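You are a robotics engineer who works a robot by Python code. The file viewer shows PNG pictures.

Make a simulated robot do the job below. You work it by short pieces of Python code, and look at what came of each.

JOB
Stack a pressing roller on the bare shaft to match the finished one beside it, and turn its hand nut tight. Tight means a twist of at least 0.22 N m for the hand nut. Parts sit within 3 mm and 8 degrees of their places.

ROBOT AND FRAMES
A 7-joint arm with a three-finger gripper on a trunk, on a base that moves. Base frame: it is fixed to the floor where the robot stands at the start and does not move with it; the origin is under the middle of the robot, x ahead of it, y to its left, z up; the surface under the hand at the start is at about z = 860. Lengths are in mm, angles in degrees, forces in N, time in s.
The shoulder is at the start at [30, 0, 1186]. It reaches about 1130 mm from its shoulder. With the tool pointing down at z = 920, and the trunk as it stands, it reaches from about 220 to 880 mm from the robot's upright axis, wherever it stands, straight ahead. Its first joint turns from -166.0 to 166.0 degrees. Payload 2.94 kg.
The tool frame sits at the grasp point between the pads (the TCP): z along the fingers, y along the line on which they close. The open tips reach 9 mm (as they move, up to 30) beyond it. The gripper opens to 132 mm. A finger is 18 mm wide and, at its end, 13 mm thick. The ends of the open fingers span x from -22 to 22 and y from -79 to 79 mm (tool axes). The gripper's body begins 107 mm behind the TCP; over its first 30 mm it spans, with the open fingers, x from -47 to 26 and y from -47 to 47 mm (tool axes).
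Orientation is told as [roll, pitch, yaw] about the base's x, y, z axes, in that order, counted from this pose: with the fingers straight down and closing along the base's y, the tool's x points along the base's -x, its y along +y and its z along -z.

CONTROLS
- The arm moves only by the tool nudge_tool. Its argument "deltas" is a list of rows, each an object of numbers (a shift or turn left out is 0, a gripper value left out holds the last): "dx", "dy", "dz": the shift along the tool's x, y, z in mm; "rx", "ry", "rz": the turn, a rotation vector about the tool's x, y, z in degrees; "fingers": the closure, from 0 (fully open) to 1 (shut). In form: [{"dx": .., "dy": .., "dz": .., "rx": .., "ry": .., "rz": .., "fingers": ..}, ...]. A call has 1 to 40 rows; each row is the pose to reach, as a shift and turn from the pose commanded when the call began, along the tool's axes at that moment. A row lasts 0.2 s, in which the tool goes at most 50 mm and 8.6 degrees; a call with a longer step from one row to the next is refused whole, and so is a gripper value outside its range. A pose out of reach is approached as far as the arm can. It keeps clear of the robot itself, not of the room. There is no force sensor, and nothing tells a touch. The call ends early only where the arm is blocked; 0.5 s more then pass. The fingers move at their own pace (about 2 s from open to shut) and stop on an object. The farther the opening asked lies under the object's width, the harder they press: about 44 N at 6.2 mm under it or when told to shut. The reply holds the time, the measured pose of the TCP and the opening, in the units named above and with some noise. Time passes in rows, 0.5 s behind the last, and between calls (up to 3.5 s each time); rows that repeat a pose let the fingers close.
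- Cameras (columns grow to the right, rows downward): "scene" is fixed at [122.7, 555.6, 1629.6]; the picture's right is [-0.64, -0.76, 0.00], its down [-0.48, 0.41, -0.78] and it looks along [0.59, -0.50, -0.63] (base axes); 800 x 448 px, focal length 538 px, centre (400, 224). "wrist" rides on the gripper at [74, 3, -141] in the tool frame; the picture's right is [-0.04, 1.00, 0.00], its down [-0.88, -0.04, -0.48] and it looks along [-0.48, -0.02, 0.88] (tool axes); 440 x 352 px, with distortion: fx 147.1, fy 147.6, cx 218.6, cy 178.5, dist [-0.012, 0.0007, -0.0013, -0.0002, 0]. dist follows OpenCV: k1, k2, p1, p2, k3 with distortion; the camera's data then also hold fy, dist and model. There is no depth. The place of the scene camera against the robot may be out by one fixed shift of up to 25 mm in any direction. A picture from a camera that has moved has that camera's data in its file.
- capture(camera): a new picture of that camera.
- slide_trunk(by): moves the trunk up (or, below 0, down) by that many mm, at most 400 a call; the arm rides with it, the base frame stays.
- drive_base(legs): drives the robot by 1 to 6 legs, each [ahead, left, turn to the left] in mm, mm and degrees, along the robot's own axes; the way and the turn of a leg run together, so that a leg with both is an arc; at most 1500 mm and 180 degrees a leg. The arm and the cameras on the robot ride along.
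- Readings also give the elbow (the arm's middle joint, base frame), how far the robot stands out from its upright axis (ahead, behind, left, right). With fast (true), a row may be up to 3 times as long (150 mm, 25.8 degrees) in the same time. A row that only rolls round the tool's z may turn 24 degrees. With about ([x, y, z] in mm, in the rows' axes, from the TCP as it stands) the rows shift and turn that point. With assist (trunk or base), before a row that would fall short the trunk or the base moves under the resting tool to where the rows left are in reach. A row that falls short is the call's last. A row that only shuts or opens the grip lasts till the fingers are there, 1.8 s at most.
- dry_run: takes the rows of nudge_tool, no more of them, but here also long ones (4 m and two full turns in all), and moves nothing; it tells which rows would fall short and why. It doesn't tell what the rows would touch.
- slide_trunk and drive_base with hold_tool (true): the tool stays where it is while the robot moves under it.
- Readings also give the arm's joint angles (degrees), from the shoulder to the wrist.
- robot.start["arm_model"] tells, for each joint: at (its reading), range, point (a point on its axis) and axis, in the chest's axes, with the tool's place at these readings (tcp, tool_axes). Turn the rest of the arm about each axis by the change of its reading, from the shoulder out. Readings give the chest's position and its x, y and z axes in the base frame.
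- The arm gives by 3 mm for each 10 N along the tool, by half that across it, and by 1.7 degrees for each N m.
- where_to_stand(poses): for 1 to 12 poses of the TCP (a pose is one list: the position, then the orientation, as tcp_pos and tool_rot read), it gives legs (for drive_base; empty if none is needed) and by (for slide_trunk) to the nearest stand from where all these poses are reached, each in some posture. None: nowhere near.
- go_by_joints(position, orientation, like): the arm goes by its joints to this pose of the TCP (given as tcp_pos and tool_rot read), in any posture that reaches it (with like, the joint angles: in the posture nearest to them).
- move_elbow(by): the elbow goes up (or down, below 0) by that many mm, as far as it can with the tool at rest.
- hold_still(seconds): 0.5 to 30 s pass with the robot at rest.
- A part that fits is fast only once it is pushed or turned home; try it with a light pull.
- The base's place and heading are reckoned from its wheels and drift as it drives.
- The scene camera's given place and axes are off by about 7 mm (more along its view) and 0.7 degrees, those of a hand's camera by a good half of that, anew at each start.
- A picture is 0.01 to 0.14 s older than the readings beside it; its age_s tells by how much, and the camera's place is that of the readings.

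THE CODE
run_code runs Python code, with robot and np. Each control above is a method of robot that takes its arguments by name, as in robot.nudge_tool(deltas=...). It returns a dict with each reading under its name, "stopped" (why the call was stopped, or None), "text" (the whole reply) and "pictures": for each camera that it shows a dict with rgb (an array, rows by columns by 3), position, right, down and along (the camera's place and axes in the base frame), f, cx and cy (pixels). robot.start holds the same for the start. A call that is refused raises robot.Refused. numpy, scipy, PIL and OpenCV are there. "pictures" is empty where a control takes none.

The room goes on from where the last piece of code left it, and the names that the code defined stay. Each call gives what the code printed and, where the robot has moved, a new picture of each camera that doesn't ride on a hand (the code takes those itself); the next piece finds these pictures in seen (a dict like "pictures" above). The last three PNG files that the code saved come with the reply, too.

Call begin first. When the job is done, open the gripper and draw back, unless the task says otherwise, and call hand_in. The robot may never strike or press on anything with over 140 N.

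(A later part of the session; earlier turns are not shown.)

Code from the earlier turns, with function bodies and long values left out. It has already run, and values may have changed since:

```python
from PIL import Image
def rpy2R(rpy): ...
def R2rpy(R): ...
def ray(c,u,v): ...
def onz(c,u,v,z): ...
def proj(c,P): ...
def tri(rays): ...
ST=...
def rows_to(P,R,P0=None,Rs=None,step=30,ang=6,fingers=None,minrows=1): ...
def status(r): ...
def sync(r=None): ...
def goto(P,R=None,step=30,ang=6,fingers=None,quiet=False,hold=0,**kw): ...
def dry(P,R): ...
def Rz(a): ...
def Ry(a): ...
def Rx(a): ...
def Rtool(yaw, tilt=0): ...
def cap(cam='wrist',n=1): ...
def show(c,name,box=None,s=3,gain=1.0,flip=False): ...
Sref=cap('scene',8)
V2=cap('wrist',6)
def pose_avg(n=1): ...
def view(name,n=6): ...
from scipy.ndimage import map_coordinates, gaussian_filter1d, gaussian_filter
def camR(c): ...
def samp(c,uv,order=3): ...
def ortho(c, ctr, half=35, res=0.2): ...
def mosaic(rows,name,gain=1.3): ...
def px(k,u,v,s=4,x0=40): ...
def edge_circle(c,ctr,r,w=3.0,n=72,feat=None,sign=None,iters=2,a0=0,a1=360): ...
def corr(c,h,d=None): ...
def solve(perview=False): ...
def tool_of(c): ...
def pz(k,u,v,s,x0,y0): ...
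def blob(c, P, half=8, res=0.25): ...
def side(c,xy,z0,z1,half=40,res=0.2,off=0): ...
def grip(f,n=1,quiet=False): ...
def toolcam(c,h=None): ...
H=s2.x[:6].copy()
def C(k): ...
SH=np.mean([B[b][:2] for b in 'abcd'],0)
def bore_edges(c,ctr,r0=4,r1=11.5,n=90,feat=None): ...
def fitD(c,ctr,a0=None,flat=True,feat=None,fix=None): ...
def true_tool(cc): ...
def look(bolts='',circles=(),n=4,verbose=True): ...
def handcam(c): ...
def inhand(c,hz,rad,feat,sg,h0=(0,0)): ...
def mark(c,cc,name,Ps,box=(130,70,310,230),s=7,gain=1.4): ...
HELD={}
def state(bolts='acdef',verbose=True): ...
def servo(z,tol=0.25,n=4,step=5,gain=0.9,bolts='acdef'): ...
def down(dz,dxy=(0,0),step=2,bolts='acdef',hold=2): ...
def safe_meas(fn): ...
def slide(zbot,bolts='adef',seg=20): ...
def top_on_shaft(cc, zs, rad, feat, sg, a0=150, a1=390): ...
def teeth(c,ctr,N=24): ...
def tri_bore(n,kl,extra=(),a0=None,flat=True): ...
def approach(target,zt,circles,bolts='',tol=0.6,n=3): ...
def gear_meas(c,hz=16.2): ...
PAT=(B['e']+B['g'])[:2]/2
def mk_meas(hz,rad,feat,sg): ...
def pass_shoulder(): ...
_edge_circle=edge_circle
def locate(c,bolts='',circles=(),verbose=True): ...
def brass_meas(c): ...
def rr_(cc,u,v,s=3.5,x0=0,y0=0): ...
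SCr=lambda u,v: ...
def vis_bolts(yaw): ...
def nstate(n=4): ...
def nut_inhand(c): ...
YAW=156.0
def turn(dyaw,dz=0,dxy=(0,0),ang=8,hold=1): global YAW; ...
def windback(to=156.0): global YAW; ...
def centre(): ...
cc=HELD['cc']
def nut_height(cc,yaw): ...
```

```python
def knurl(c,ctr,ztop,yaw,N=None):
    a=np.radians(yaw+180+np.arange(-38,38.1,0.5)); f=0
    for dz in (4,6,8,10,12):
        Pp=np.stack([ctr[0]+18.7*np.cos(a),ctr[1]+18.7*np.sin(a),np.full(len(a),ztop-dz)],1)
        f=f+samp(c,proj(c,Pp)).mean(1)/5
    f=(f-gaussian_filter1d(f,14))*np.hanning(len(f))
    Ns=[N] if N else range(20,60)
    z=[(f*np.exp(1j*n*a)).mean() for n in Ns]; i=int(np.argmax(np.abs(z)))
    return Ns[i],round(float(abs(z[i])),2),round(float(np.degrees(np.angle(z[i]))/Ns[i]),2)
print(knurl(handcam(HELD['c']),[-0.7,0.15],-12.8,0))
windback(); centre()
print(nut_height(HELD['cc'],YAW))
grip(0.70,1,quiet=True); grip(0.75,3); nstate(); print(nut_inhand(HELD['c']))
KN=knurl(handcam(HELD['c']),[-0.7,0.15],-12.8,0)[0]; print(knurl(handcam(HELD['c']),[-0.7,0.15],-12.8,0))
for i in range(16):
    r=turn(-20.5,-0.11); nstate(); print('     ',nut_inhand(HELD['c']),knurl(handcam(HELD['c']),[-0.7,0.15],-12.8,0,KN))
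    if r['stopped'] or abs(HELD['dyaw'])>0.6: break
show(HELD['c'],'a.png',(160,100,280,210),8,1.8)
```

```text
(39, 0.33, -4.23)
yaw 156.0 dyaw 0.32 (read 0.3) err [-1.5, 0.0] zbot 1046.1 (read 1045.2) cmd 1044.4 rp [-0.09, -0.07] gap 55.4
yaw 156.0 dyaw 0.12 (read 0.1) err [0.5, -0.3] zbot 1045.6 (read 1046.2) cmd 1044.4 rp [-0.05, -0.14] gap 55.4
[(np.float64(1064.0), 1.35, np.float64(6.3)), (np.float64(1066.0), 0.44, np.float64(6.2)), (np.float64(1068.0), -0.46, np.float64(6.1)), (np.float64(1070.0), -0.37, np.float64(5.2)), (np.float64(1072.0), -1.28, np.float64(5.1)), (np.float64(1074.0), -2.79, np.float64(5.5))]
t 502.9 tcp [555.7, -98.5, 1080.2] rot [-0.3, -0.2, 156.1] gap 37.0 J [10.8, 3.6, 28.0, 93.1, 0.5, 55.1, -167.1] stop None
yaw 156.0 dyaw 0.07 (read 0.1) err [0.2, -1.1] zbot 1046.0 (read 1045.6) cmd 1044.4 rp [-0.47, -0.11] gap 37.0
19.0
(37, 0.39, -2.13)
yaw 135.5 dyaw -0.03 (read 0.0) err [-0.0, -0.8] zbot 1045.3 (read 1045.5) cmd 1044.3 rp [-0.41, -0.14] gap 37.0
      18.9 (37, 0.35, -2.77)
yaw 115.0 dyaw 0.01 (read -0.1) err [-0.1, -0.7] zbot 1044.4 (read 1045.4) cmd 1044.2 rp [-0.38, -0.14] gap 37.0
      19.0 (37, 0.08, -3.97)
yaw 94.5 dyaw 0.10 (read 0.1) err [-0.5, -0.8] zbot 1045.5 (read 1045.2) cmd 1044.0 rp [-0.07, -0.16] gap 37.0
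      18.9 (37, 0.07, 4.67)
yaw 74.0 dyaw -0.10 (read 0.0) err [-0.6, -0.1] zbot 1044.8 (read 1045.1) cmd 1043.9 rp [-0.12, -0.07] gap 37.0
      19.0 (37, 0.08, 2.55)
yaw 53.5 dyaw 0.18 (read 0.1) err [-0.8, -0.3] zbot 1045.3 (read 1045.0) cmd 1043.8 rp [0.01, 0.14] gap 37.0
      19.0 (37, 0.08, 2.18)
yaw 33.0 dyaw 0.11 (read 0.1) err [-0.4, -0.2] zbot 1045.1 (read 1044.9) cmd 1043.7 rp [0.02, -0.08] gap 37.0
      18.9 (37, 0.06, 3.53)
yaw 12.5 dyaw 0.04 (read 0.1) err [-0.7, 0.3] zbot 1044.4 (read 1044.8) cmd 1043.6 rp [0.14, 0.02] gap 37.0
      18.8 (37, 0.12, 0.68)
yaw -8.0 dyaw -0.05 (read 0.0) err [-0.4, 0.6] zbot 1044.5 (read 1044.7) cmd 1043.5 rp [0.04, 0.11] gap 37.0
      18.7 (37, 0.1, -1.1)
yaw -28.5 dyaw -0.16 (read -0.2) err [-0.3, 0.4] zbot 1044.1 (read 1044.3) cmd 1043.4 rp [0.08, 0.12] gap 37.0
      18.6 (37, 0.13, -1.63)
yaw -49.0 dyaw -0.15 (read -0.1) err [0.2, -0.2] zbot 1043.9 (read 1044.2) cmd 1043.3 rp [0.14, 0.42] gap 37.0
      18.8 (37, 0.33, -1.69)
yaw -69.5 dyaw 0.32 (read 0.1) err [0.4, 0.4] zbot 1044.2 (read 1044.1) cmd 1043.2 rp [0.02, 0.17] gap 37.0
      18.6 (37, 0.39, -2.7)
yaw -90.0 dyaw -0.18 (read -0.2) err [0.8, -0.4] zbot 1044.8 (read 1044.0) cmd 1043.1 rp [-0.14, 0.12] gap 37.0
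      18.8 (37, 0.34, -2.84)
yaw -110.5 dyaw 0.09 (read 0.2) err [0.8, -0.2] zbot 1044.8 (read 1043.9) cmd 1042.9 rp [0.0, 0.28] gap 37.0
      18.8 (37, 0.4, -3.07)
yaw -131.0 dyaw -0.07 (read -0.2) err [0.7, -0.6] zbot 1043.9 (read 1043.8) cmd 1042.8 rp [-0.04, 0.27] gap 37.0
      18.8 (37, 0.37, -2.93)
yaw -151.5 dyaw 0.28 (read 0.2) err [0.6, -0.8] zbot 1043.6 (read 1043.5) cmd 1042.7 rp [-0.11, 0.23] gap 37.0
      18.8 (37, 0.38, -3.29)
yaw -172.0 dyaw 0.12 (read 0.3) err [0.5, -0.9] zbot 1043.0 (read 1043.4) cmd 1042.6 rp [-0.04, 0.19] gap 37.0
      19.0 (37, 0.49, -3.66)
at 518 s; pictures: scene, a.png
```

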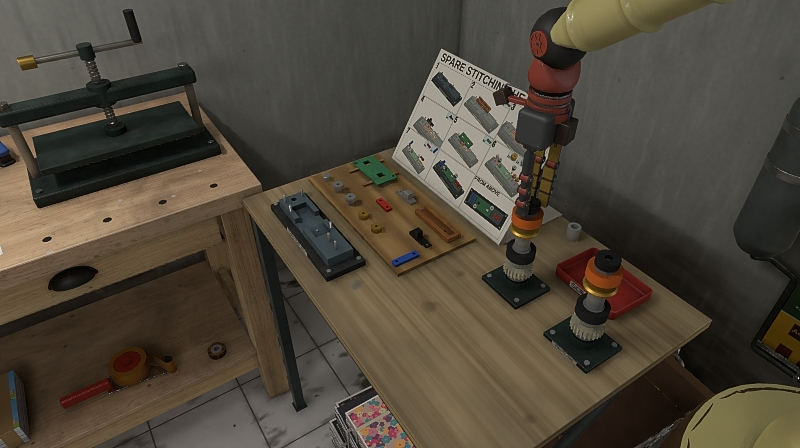

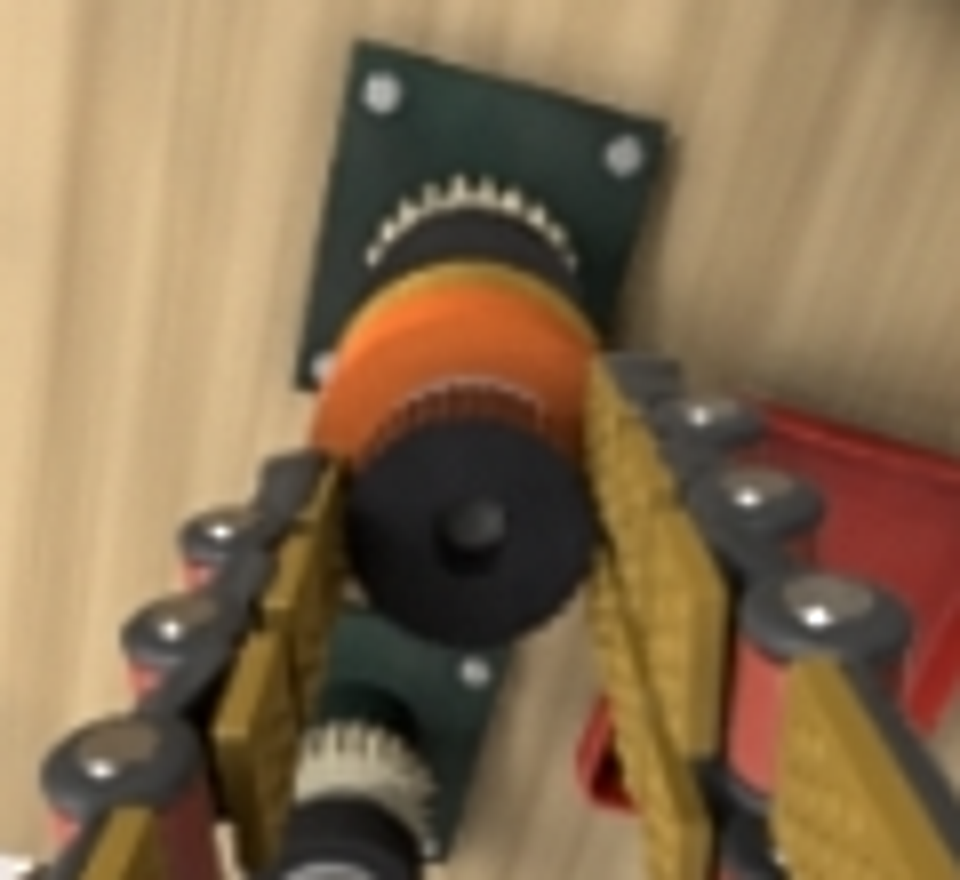

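```python
goto(ST['P']+[0,0,0.5],quiet=True)
windback(); centre()
print(nut_height(HELD['cc'],YAW))
grip(0.70,1,quiet=True); grip(0.75,3); nstate(); print(nut_inhand(HELD['c']))
print(knurl(handcam(HELD['c']),[0.3,0.15],-12.8,0))
for i in range(20):
    r=turn(-11,-0.06,ang=4); nstate(); print('     ',nut_inhand(HELD['c']),knurl(handcam(HELD['c']),[0.3,0.15],-12.8,0,38))
    if r['stopped'] or abs(HELD['dyaw'])>0.6: break
show(HELD['c'],'a.png',(160,100,280,210),8,1.8)
```

```text
yaw 156.0 dyaw 0.33 (read 0.2) err [0.2, -0.7] zbot 1046.1 (read 1045.4) cmd 1043.1 rp [-0.02, -0.11] gap 55.2
yaw 156.0 dyaw 0.00 (read 0.0) err [0.1, -0.4] zbot 1044.8 (read 1044.6) cmd 1043.1 rp [-0.03, -0.17] gap 55.2
[(np.float64(1064.0), 0.56, np.float64(6.2)), (np.float64(1066.0), -0.37, np.float64(6.1)), (np.float64(1068.0), -1.27, np.float64(6.0)), (np.float64(1070.0), -1.86, np.float64(5.7)), (np.float64(1072.0), -1.13, np.float64(4.4)), (np.float64(1074.0), -1.61, np.float64(3.9))]
t 527.1 tcp [556.0, -97.6, 1079.7] rot [-0.3, -0.1, 156.0] gap 36.8 J [10.7, 3.7, 27.9, 93.3, 0.4, 54.9, -166.9] stop None
yaw 156.0 dyaw -0.00 (read 0.0) err [0.1, -0.6] zbot 1045.0 (read 1045.1) cmd 1043.1 rp [-0.26, -0.03] gap 36.8
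18.6
(26, 0.32, -5.58)
yaw 145.0 dyaw -0.04 (read -0.1) err [-0.2, -0.9] zbot 1043.2 (read 1045.0) cmd 1043.1 rp [-0.36, -0.06] gap 36.8
      18.5 (38, 0.38, 2.14)
yaw 134.0 dyaw 0.38 (read 0.4) err [-0.2, -0.6] zbot 1044.5 (read 1045.0) cmd 1043.0 rp [-0.25, 0.26] gap 36.8
      18.5 (38, 0.35, 1.78)
yaw 123.0 dyaw 0.15 (read 0.2) err [-0.1, -0.6] zbot 1044.7 (read 1044.9) cmd 1042.9 rp [-0.15, 0.14] gap 36.8
      18.5 (38, 0.52, 1.76)
yaw 112.0 dyaw 0.50 (read 0.3) err [-0.5, -0.7] zbot 1044.4 (read 1044.8) cmd 1042.9 rp [-0.22, 0.19] gap 36.8
      18.5 (38, 0.21, 1.62)
yaw 101.0 dyaw 0.30 (read 0.3) err [-0.2, -0.5] zbot 1044.5 (read 1044.7) cmd 1042.8 rp [-0.06, -0.16] gap 36.8
      18.4 (38, 0.09, 1.68)
yaw 90.0 dyaw 0.16 (read 0.1) err [-0.6, 0.0] zbot 1042.9 (read 1044.7) cmd 1042.8 rp [-0.02, 0.14] gap 36.8
      18.5 (38, 0.04, 2.28)
yaw 79.0 dyaw 0.21 (read 0.1) err [-0.3, -0.3] zbot 1044.0 (read 1044.6) cmd 1042.7 rp [0.02, 0.08] gap 36.8
      18.4 (38, 0.01, 2.96)
yaw 68.0 dyaw 0.08 (read 0.1) err [-0.2, -0.1] zbot 1043.6 (read 1044.6) cmd 1042.6 rp [-0.0, -0.05] gap 36.8
      18.4 (38, 0.03, -1.92)
yaw 57.0 dyaw 0.21 (read 0.2) err [-0.4, -0.0] zbot 1044.1 (read 1043.3) cmd 1042.6 rp [-0.07, 0.11] gap 36.8
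      18.5 (38, 0.02, 2.85)
yaw 46.0 dyaw 0.45 (read 0.3) err [0.1, 0.2] zbot 1044.0 (read 1043.3) cmd 1042.5 rp [0.02, 0.08] gap 36.8
      17.8 (38, 0.08, 1.12)
yaw 35.0 dyaw 0.58 (read 0.6) err [0.9, 0.2] zbot 1044.4 (read 1044.0) cmd 1042.5 rp [-0.21, 0.01] gap 36.8
      17.7 (38, 0.03, -2.38)
yaw 24.0 dyaw 0.37 (read 0.4) err [-0.2, -0.2] zbot 1043.7 (read 1043.4) cmd 1042.4 rp [0.02, -0.09] gap 36.8
      18.8 (38, 0.04, -1.41)
yaw 13.0 dyaw 0.56 (read 0.6) err [-1.2, 0.1] zbot 1043.2 (read 1042.8) cmd 1042.3 rp [0.07, 0.31] gap 36.0
      19.2 (38, 0.14, 2.33)
yaw 2.0 dyaw 0.41 (read 0.4) err [-0.0, -0.1] zbot 1043.3 (read 1044.3) cmd 1042.3 rp [0.05, -0.01] gap 36.8
      17.8 (38, 0.12, -3.49)
yaw -9.0 dyaw 0.24 (read 0.2) err [0.2, -0.1] zbot 1043.3 (read 1043.8) cmd 1042.2 rp [0.22, 0.02] gap 36.8
      18.6 (38, 0.06, 3.59)
yaw -20.0 dyaw 0.30 (read 0.2) err [-0.5, 0.4] zbot 1043.5 (read 1044.5) cmd 1042.2 rp [0.08, 0.25] gap 36.8
      19.5 (38, 0.14, -1.74)
yaw -31.0 dyaw 0.30 (read 0.3) err [1.3, -0.9] zbot 1042.2 (read 1042.3) cmd 1042.1 rp [-0.12, 0.18] gap 36.8
      17.5 (38, 0.1, -3.83)
yaw -42.0 dyaw 0.21 (read 0.2) err [-0.2, -0.4] zbot 1042.6 (read 1042.1) cmd 1042.0 rp [0.11, 0.13] gap 36.8
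      19.0 (38, 0.17, -1.57)
yaw -53.0 dyaw 0.59 (read 0.4) err [-0.5, 0.8] zbot 1042.6 (read 1042.0) cmd 1042.0 rp [0.1, 0.15] gap 36.3
      20.1 (38, 0.4, -0.29)
yaw -64.0 dyaw 0.33 (read 0.3) err [0.4, -1.0] zbot 1042.8 (read 1043.1) cmd 1041.9 rp [0.01, 0.33] gap 36.6
      18.4 (38, 0.24, 0.8)
at 546 s; pictures: scene, a.png
```

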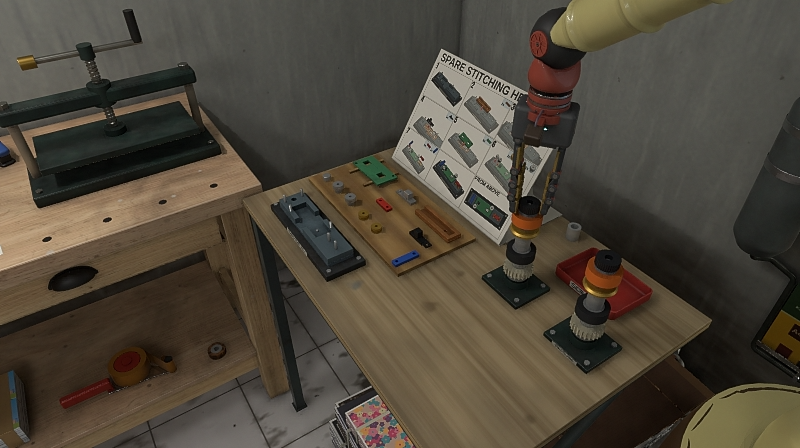

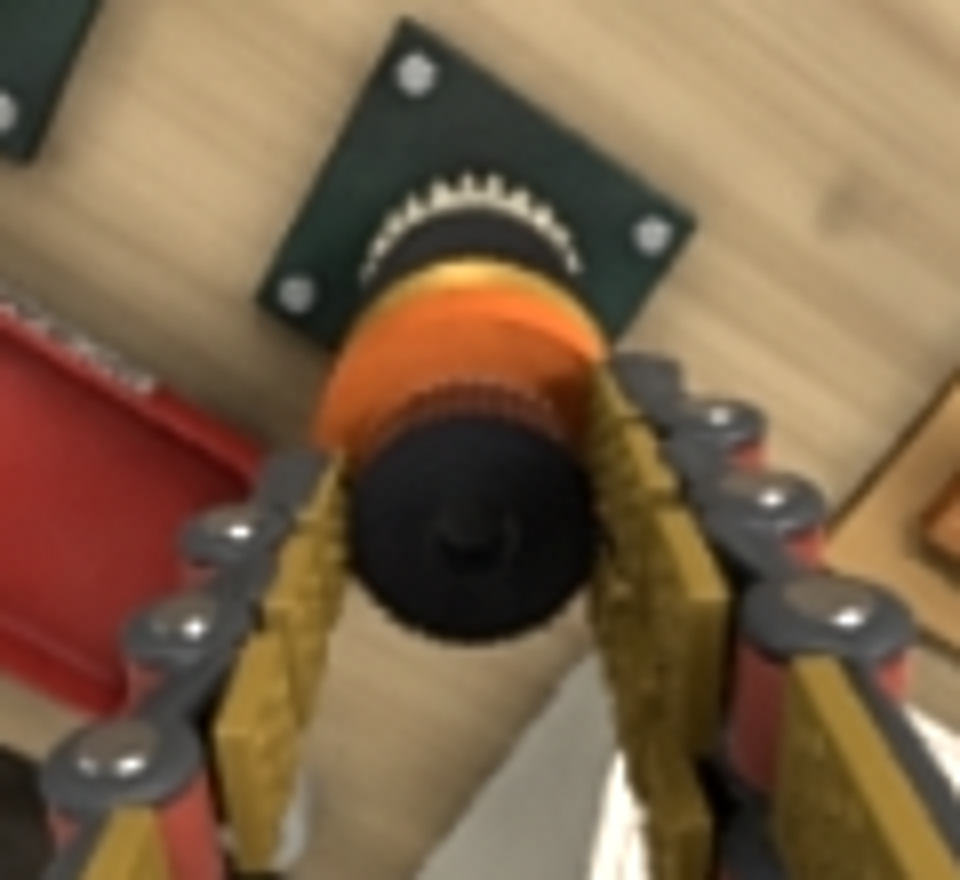

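```python
grip(0.9,3); nstate(8)
def kw(): return knurl(HELD['cc'],SH+(HELD['bot'][:2]-SH)*0,1065.3,YAW,40),knurl(HELD['cc'],SH,1065.3,YAW,36)
print([ (N,)+knurl(HELD['cc'],SH,1065.3,YAW,N)[1:] for N in (32,36,38,40,42,44)])
LOG=[]
for i in range(10):
    r=turn(-2.5,0,ang=1.3); nstate(8); print('     ',nut_inhand(HELD['c']),kw(),r['joint angles'][6]); LOG.append(HELD['cc'])
    if r['stopped'] or abs(HELD['dyaw'])>1.3: break
show(HELD['c'],'a.png',(160,100,280,210),8,1.8)
```

```text
t 547.5 tcp [554.5, -97.0, 1077.7] rot [-0.2, 0.2, -64.0] gap 36.6 J [10.6, 3.9, 27.8, 93.4, 0.2, 54.9, 53.2] stop None
yaw -64.0 dyaw 0.12 (read 0.0) err [0.4, -0.9] zbot 1043.0 (read 1043.1) cmd 1041.9 rp [-0.13, 0.3] gap 36.6
[(32, 0.13, -2.88), (36, 0.2, -3.34), (38, 0.32, 2.72), (40, 0.34, -0.7), (42, 0.29, -3.74), (44, 0.19, 1.76)]
yaw -66.5 dyaw 0.96 (read 1.0) err [0.2, -0.9] zbot 1042.6 (read 1043.1) cmd 1041.9 rp [-0.22, 0.27] gap 36.6
      18.6 ((40, 0.29, -1.18), (36, 0.22, -4.17)) 54.9
yaw -69.0 dyaw 0.72 (read 0.6) err [0.2, -0.2] zbot 1042.1 (read 1042.7) cmd 1041.9 rp [-0.11, -0.02] gap 36.6
      18.9 ((40, 0.33, -1.33), (36, 0.2, -3.7)) 57.9
yaw -71.5 dyaw 1.02 (read 0.9) err [-0.1, 0.2] zbot 1042.8 (read 1042.7) cmd 1041.9 rp [-0.09, 0.14] gap 36.6
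      19.2 ((40, 0.34, -1.34), (36, 0.23, -3.28)) 60.0
yaw -74.0 dyaw 0.75 (read 0.7) err [-0.1, 0.3] zbot 1043.1 (read 1042.6) cmd 1041.9 rp [-0.12, 0.43] gap 36.6
      19.4 ((40, 0.29, -1.73), (36, 0.26, -3.66)) 62.4
yaw -76.5 dyaw 0.60 (read 0.7) err [0.1, 0.5] zbot 1042.1 (read 1042.1) cmd 1041.9 rp [-0.3, 0.14] gap 36.6
      19.8 ((40, 0.23, -2.95), (36, 0.05, -4.43)) 65.3
yaw -79.0 dyaw 0.74 (read 0.7) err [0.1, 1.0] zbot 1043.4 (read 1041.9) cmd 1041.9 rp [0.04, 0.25] gap 36.3
      20.3 ((40, 0.39, -2.88), (36, 0.3, -4.49)) 67.5
yaw -81.5 dyaw 0.57 (read 0.6) err [0.5, 1.3] zbot 1042.7 (read 1041.9) cmd 1041.9 rp [-0.2, 0.3] gap 36.3
      20.4 ((40, 0.29, -3.75), (36, 0.19, 4.81)) 70.2
yaw -84.0 dyaw 1.27 (read 1.2) err [0.8, 0.8] zbot 1043.1 (read 1042.7) cmd 1041.9 rp [-0.36, 0.41] gap 36.3
      20.1 ((40, 0.33, -4.38), (36, 0.35, 4.31)) 72.0
yaw -86.5 dyaw 1.53 (read 1.5) err [0.7, 1.0] zbot 1042.9 (read 1042.7) cmd 1041.9 rp [-0.03, 0.34] gap 36.7
      20.4 ((40, 0.41, -4.09), (36, 0.34, 4.59)) 74.2
at 554 s; pictures: scene, a.png
```

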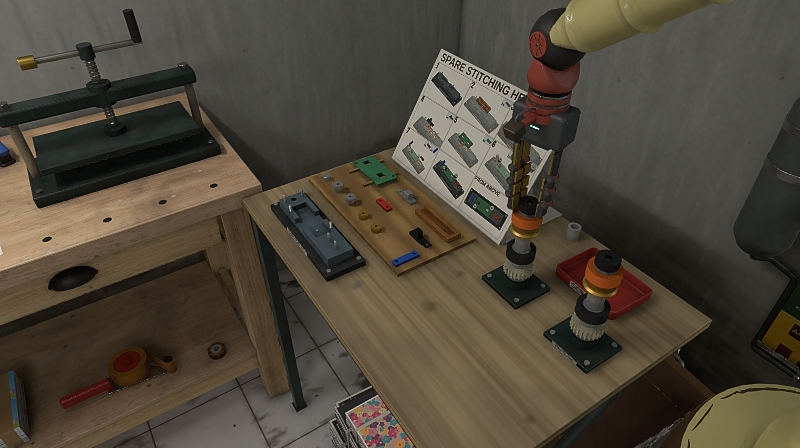

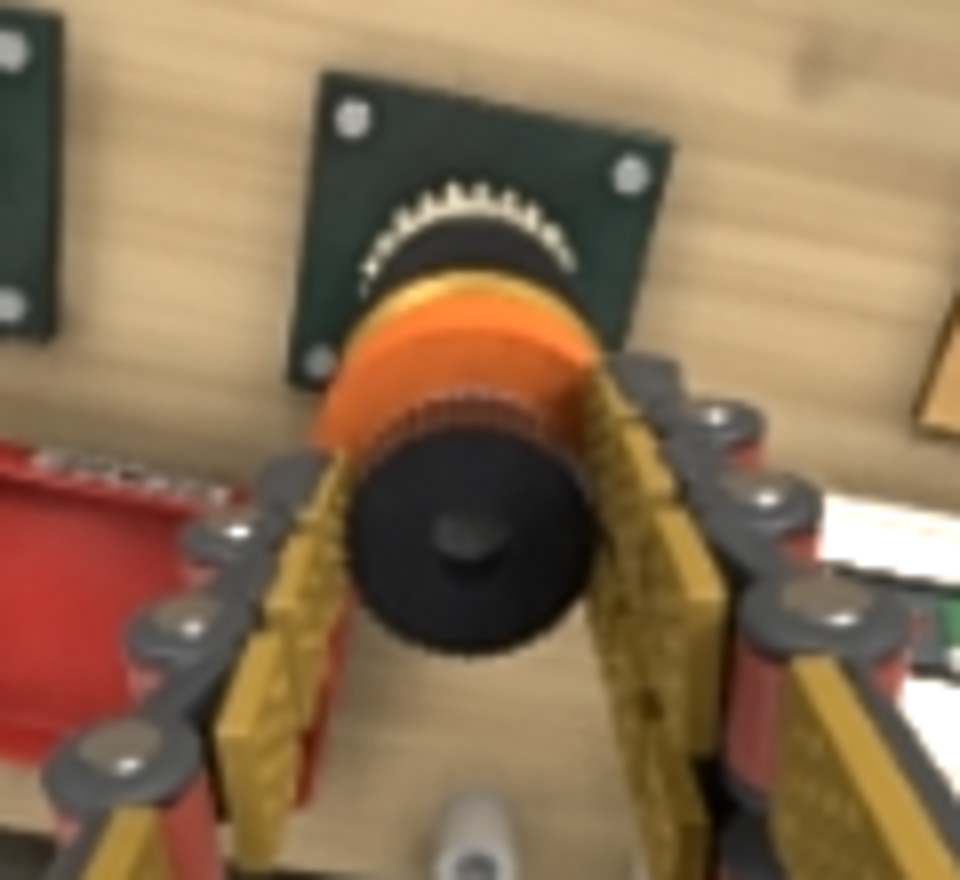

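```python
grip(0.55,3); nstate(8); print(kw(),nut_height(HELD['cc'],YAW))
goto([*ST['P'][:2],1160],step=20)
goto([550,50,1160],Rtool(-90,0),fingers=0)
goto([550,40,1150],Rtool(-90,61.5))
goto([551.4,10,1045])
goto([551.4,-87.9,1045],step=20,hold=2)
c,cc,P,R=look('',[],n=8); W4=cc
goto([551.4,-87.9,1028],step=20,hold=2)
c,cc,P,R=look('',[],n=8); W5=cc
mosaic([[side(corr(V2,H),PAT,875,1080,off=14),side(W5,SH,875,1080,off=14),side(W4,SH,875,1080,off=14)]],'a.png',1.2)
```

```text
t 555.6 tcp [553.6, -95.7, 1077.4] rot [0.0, 0.2, -86.5] gap 58.9 J [10.6, 3.8, 27.9, 93.6, 0.4, 54.7, 75.7] stop None
yaw -86.5 dyaw 0.04 (read 0.0) err [0.8, 1.5] zbot 1043.3 (read 1042.8) cmd 1041.9 rp [-0.09, 0.24] gap 58.9
((40, 0.38, -3.76), (36, 0.22, -4.72)) [(np.float64(1064.0), 0.88, np.float64(6.2)), (np.float64(1066.0), 0.03, np.float64(6.1)), (np.float64(1068.0), -0.85, np.float64(6.0)), (np.float64(1070.0), -1.77, np.float64(6.0)), (np.float64(1072.0), -2.69, np.float64(5.9)), (np.float64(1074.0), -3.44, np.float64(5.8))]
t 557.1 tcp [555.4, -95.5, 1160.4] rot [0.0, 0.1, -86.5] gap 58.9 J [10.6, 1.7, 23.0, 90.3, 0.3, 64.8, 75.7] stop None
t 558.7 tcp [547.8, 50.2, 1161.1] rot [0.0, 0.2, -89.8] gap 131.5 J [-5.3, -0.3, 23.5, 92.5, 0.3, 64.0, 94.8] stop None
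t 561.6 tcp [549.0, 40.6, 1151.2] rot [0.7, -61.3, -90.6] gap 131.5 J [-28.0, 14.4, 27.9, 87.2, -50.9, 90.4, 137.5] stop None
t 563.3 tcp [550.9, 9.9, 1046.2] rot [0.6, -61.3, -90.3] gap 131.5 J [-25.2, 19.2, 33.7, 88.0, -53.4, 81.9, 145.3] stop None
t 564.9 tcp [552.9, -87.6, 1045.7] rot [0.6, -61.3, -90.3] gap 131.5 J [-15.8, 14.9, 36.0, 92.5, -60.6, 75.7, 144.2] stop None
loc [] res None d [0.0, 0.0, 0.0] TCP [552.39, -88.32, 1046.0] rpy [0.41, -61.23, -90.31] -cmd [0.99, -0.42, 1.0]
t 565.8 tcp [552.6, -87.8, 1029.6] rot [0.7, -61.3, -90.4] gap 131.5 J [-15.8, 16.2, 36.9, 92.0, -61.0, 74.9, 145.8] stop None
loc [] res None d [0.0, 0.0, 0.0] TCP [551.66, -88.33, 1029.11] rpy [0.53, -61.3, -90.43] -cmd [0.26, -0.43, 1.11]
at 566 s; pictures: scene, a.png
```

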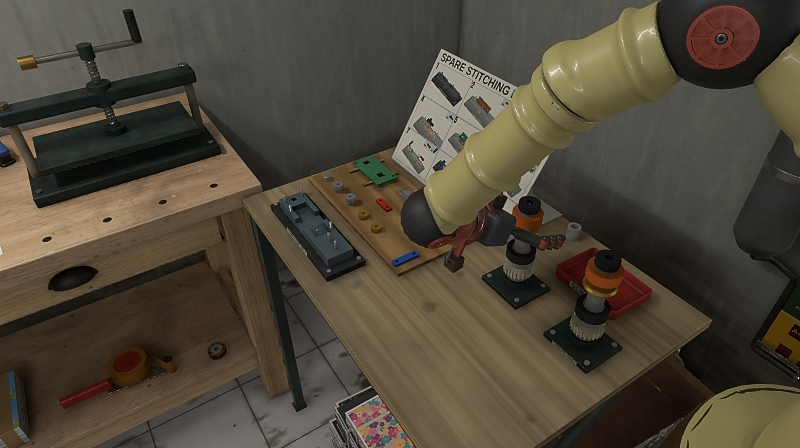

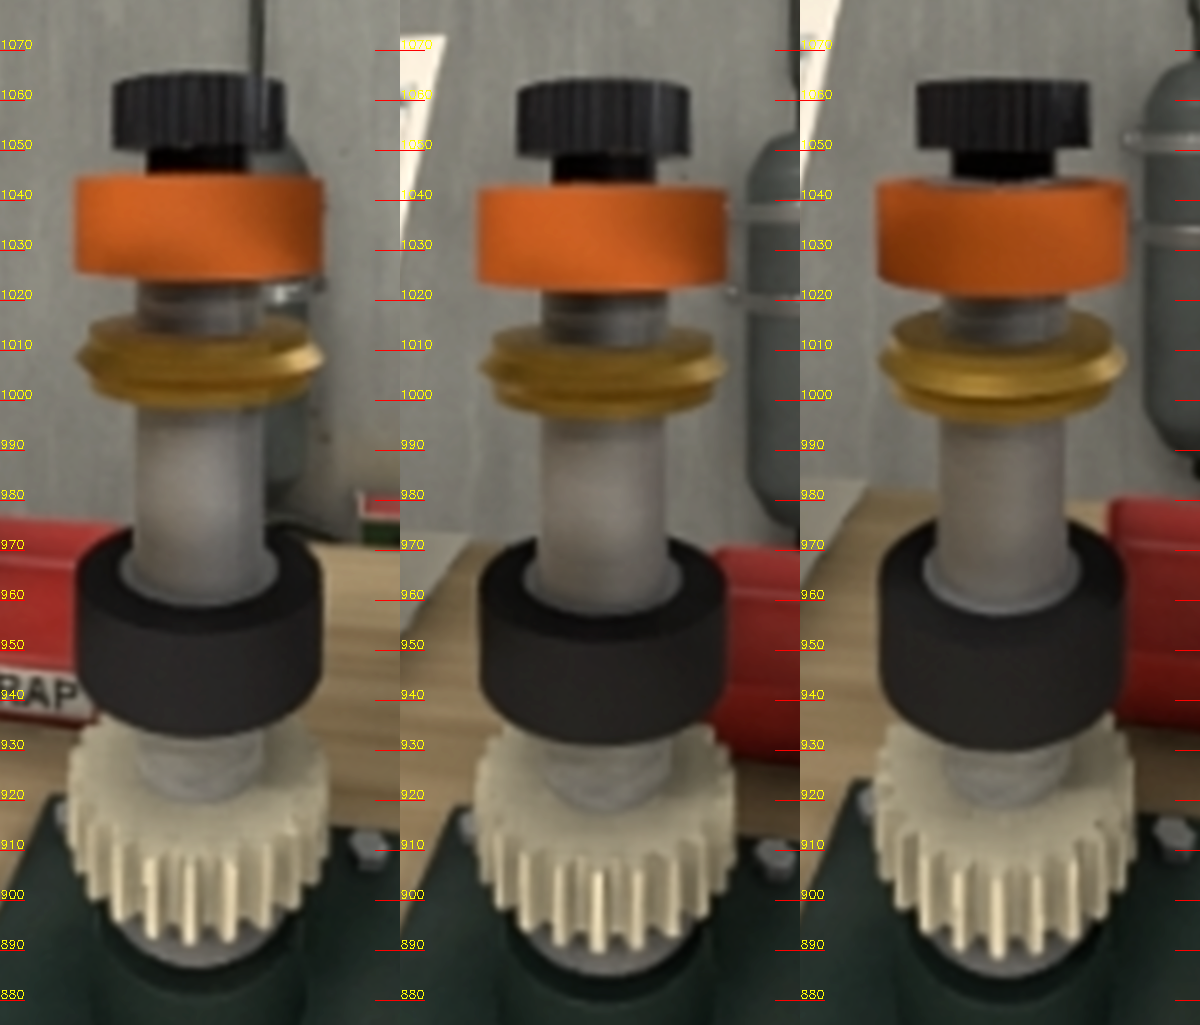

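```python
goto([551,10,1045],step=20)
goto([540,50,1180],step=25)
goto([513,1,1338],Rtool(0))
robot.hold_still(seconds=2)
Se=cap('scene',8)
d=np.abs(Se['rgb']*Sref['rgb'].mean()/Se['rgb'].mean()-Sref['rgb']).mean(2)
Image.fromarray(np.clip(d*5,0,255).astype(np.uint8)).resize((1200,672)).save('a.png')
show(Se,'b.png',(460,180,660,380),5,1.5)
```

```text
t 567.3 tcp [551.1, 10.9, 1046.8] rot [0.7, -61.3, -90.4] gap 131.5 J [-25.2, 18.8, 34.5, 87.4, -53.4, 82.0, 145.1] stop None
t 569.5 tcp [538.3, 49.3, 1182.1] rot [0.7, -61.3, -90.4] gap 131.5 J [-29.3, 11.4, 28.2, 86.7, -50.1, 93.3, 135.6] stop None
t 574.1 tcp [510.8, -0.6, 1339.2] rot [0.3, 0.0, 0.2] gap 131.5 J [0.3, -2.9, 11.0, 86.3, 0.4, 85.4, -0.5] stop None
at 576 s; pictures: scene, a.png, b.png
```

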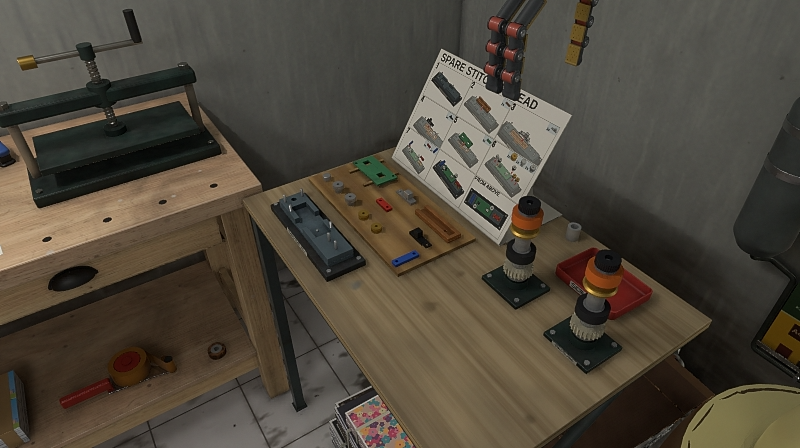

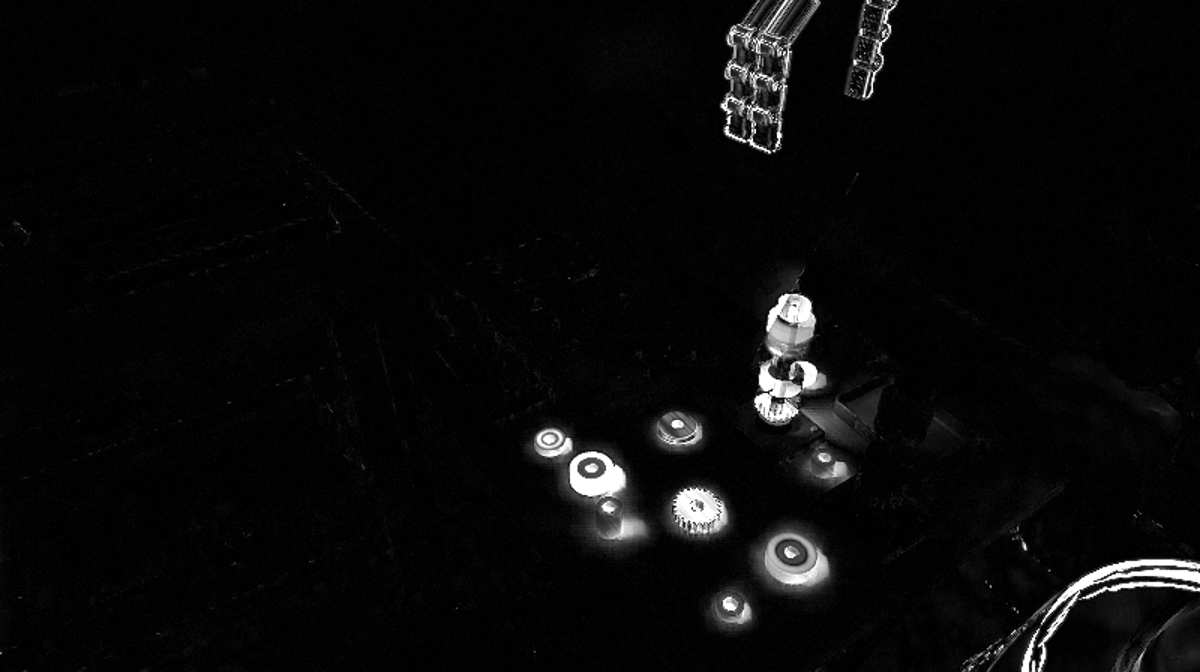

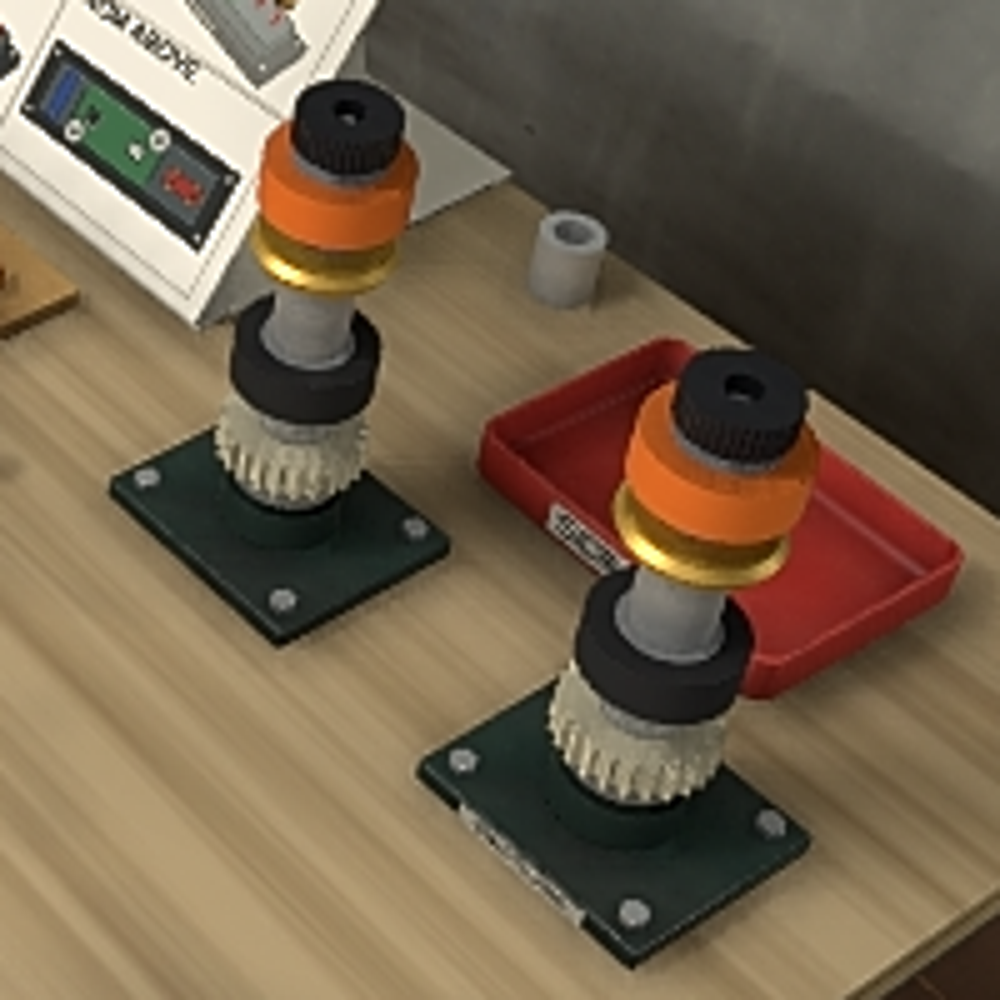

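Request:
hand_in()

```text
Handed in.
```

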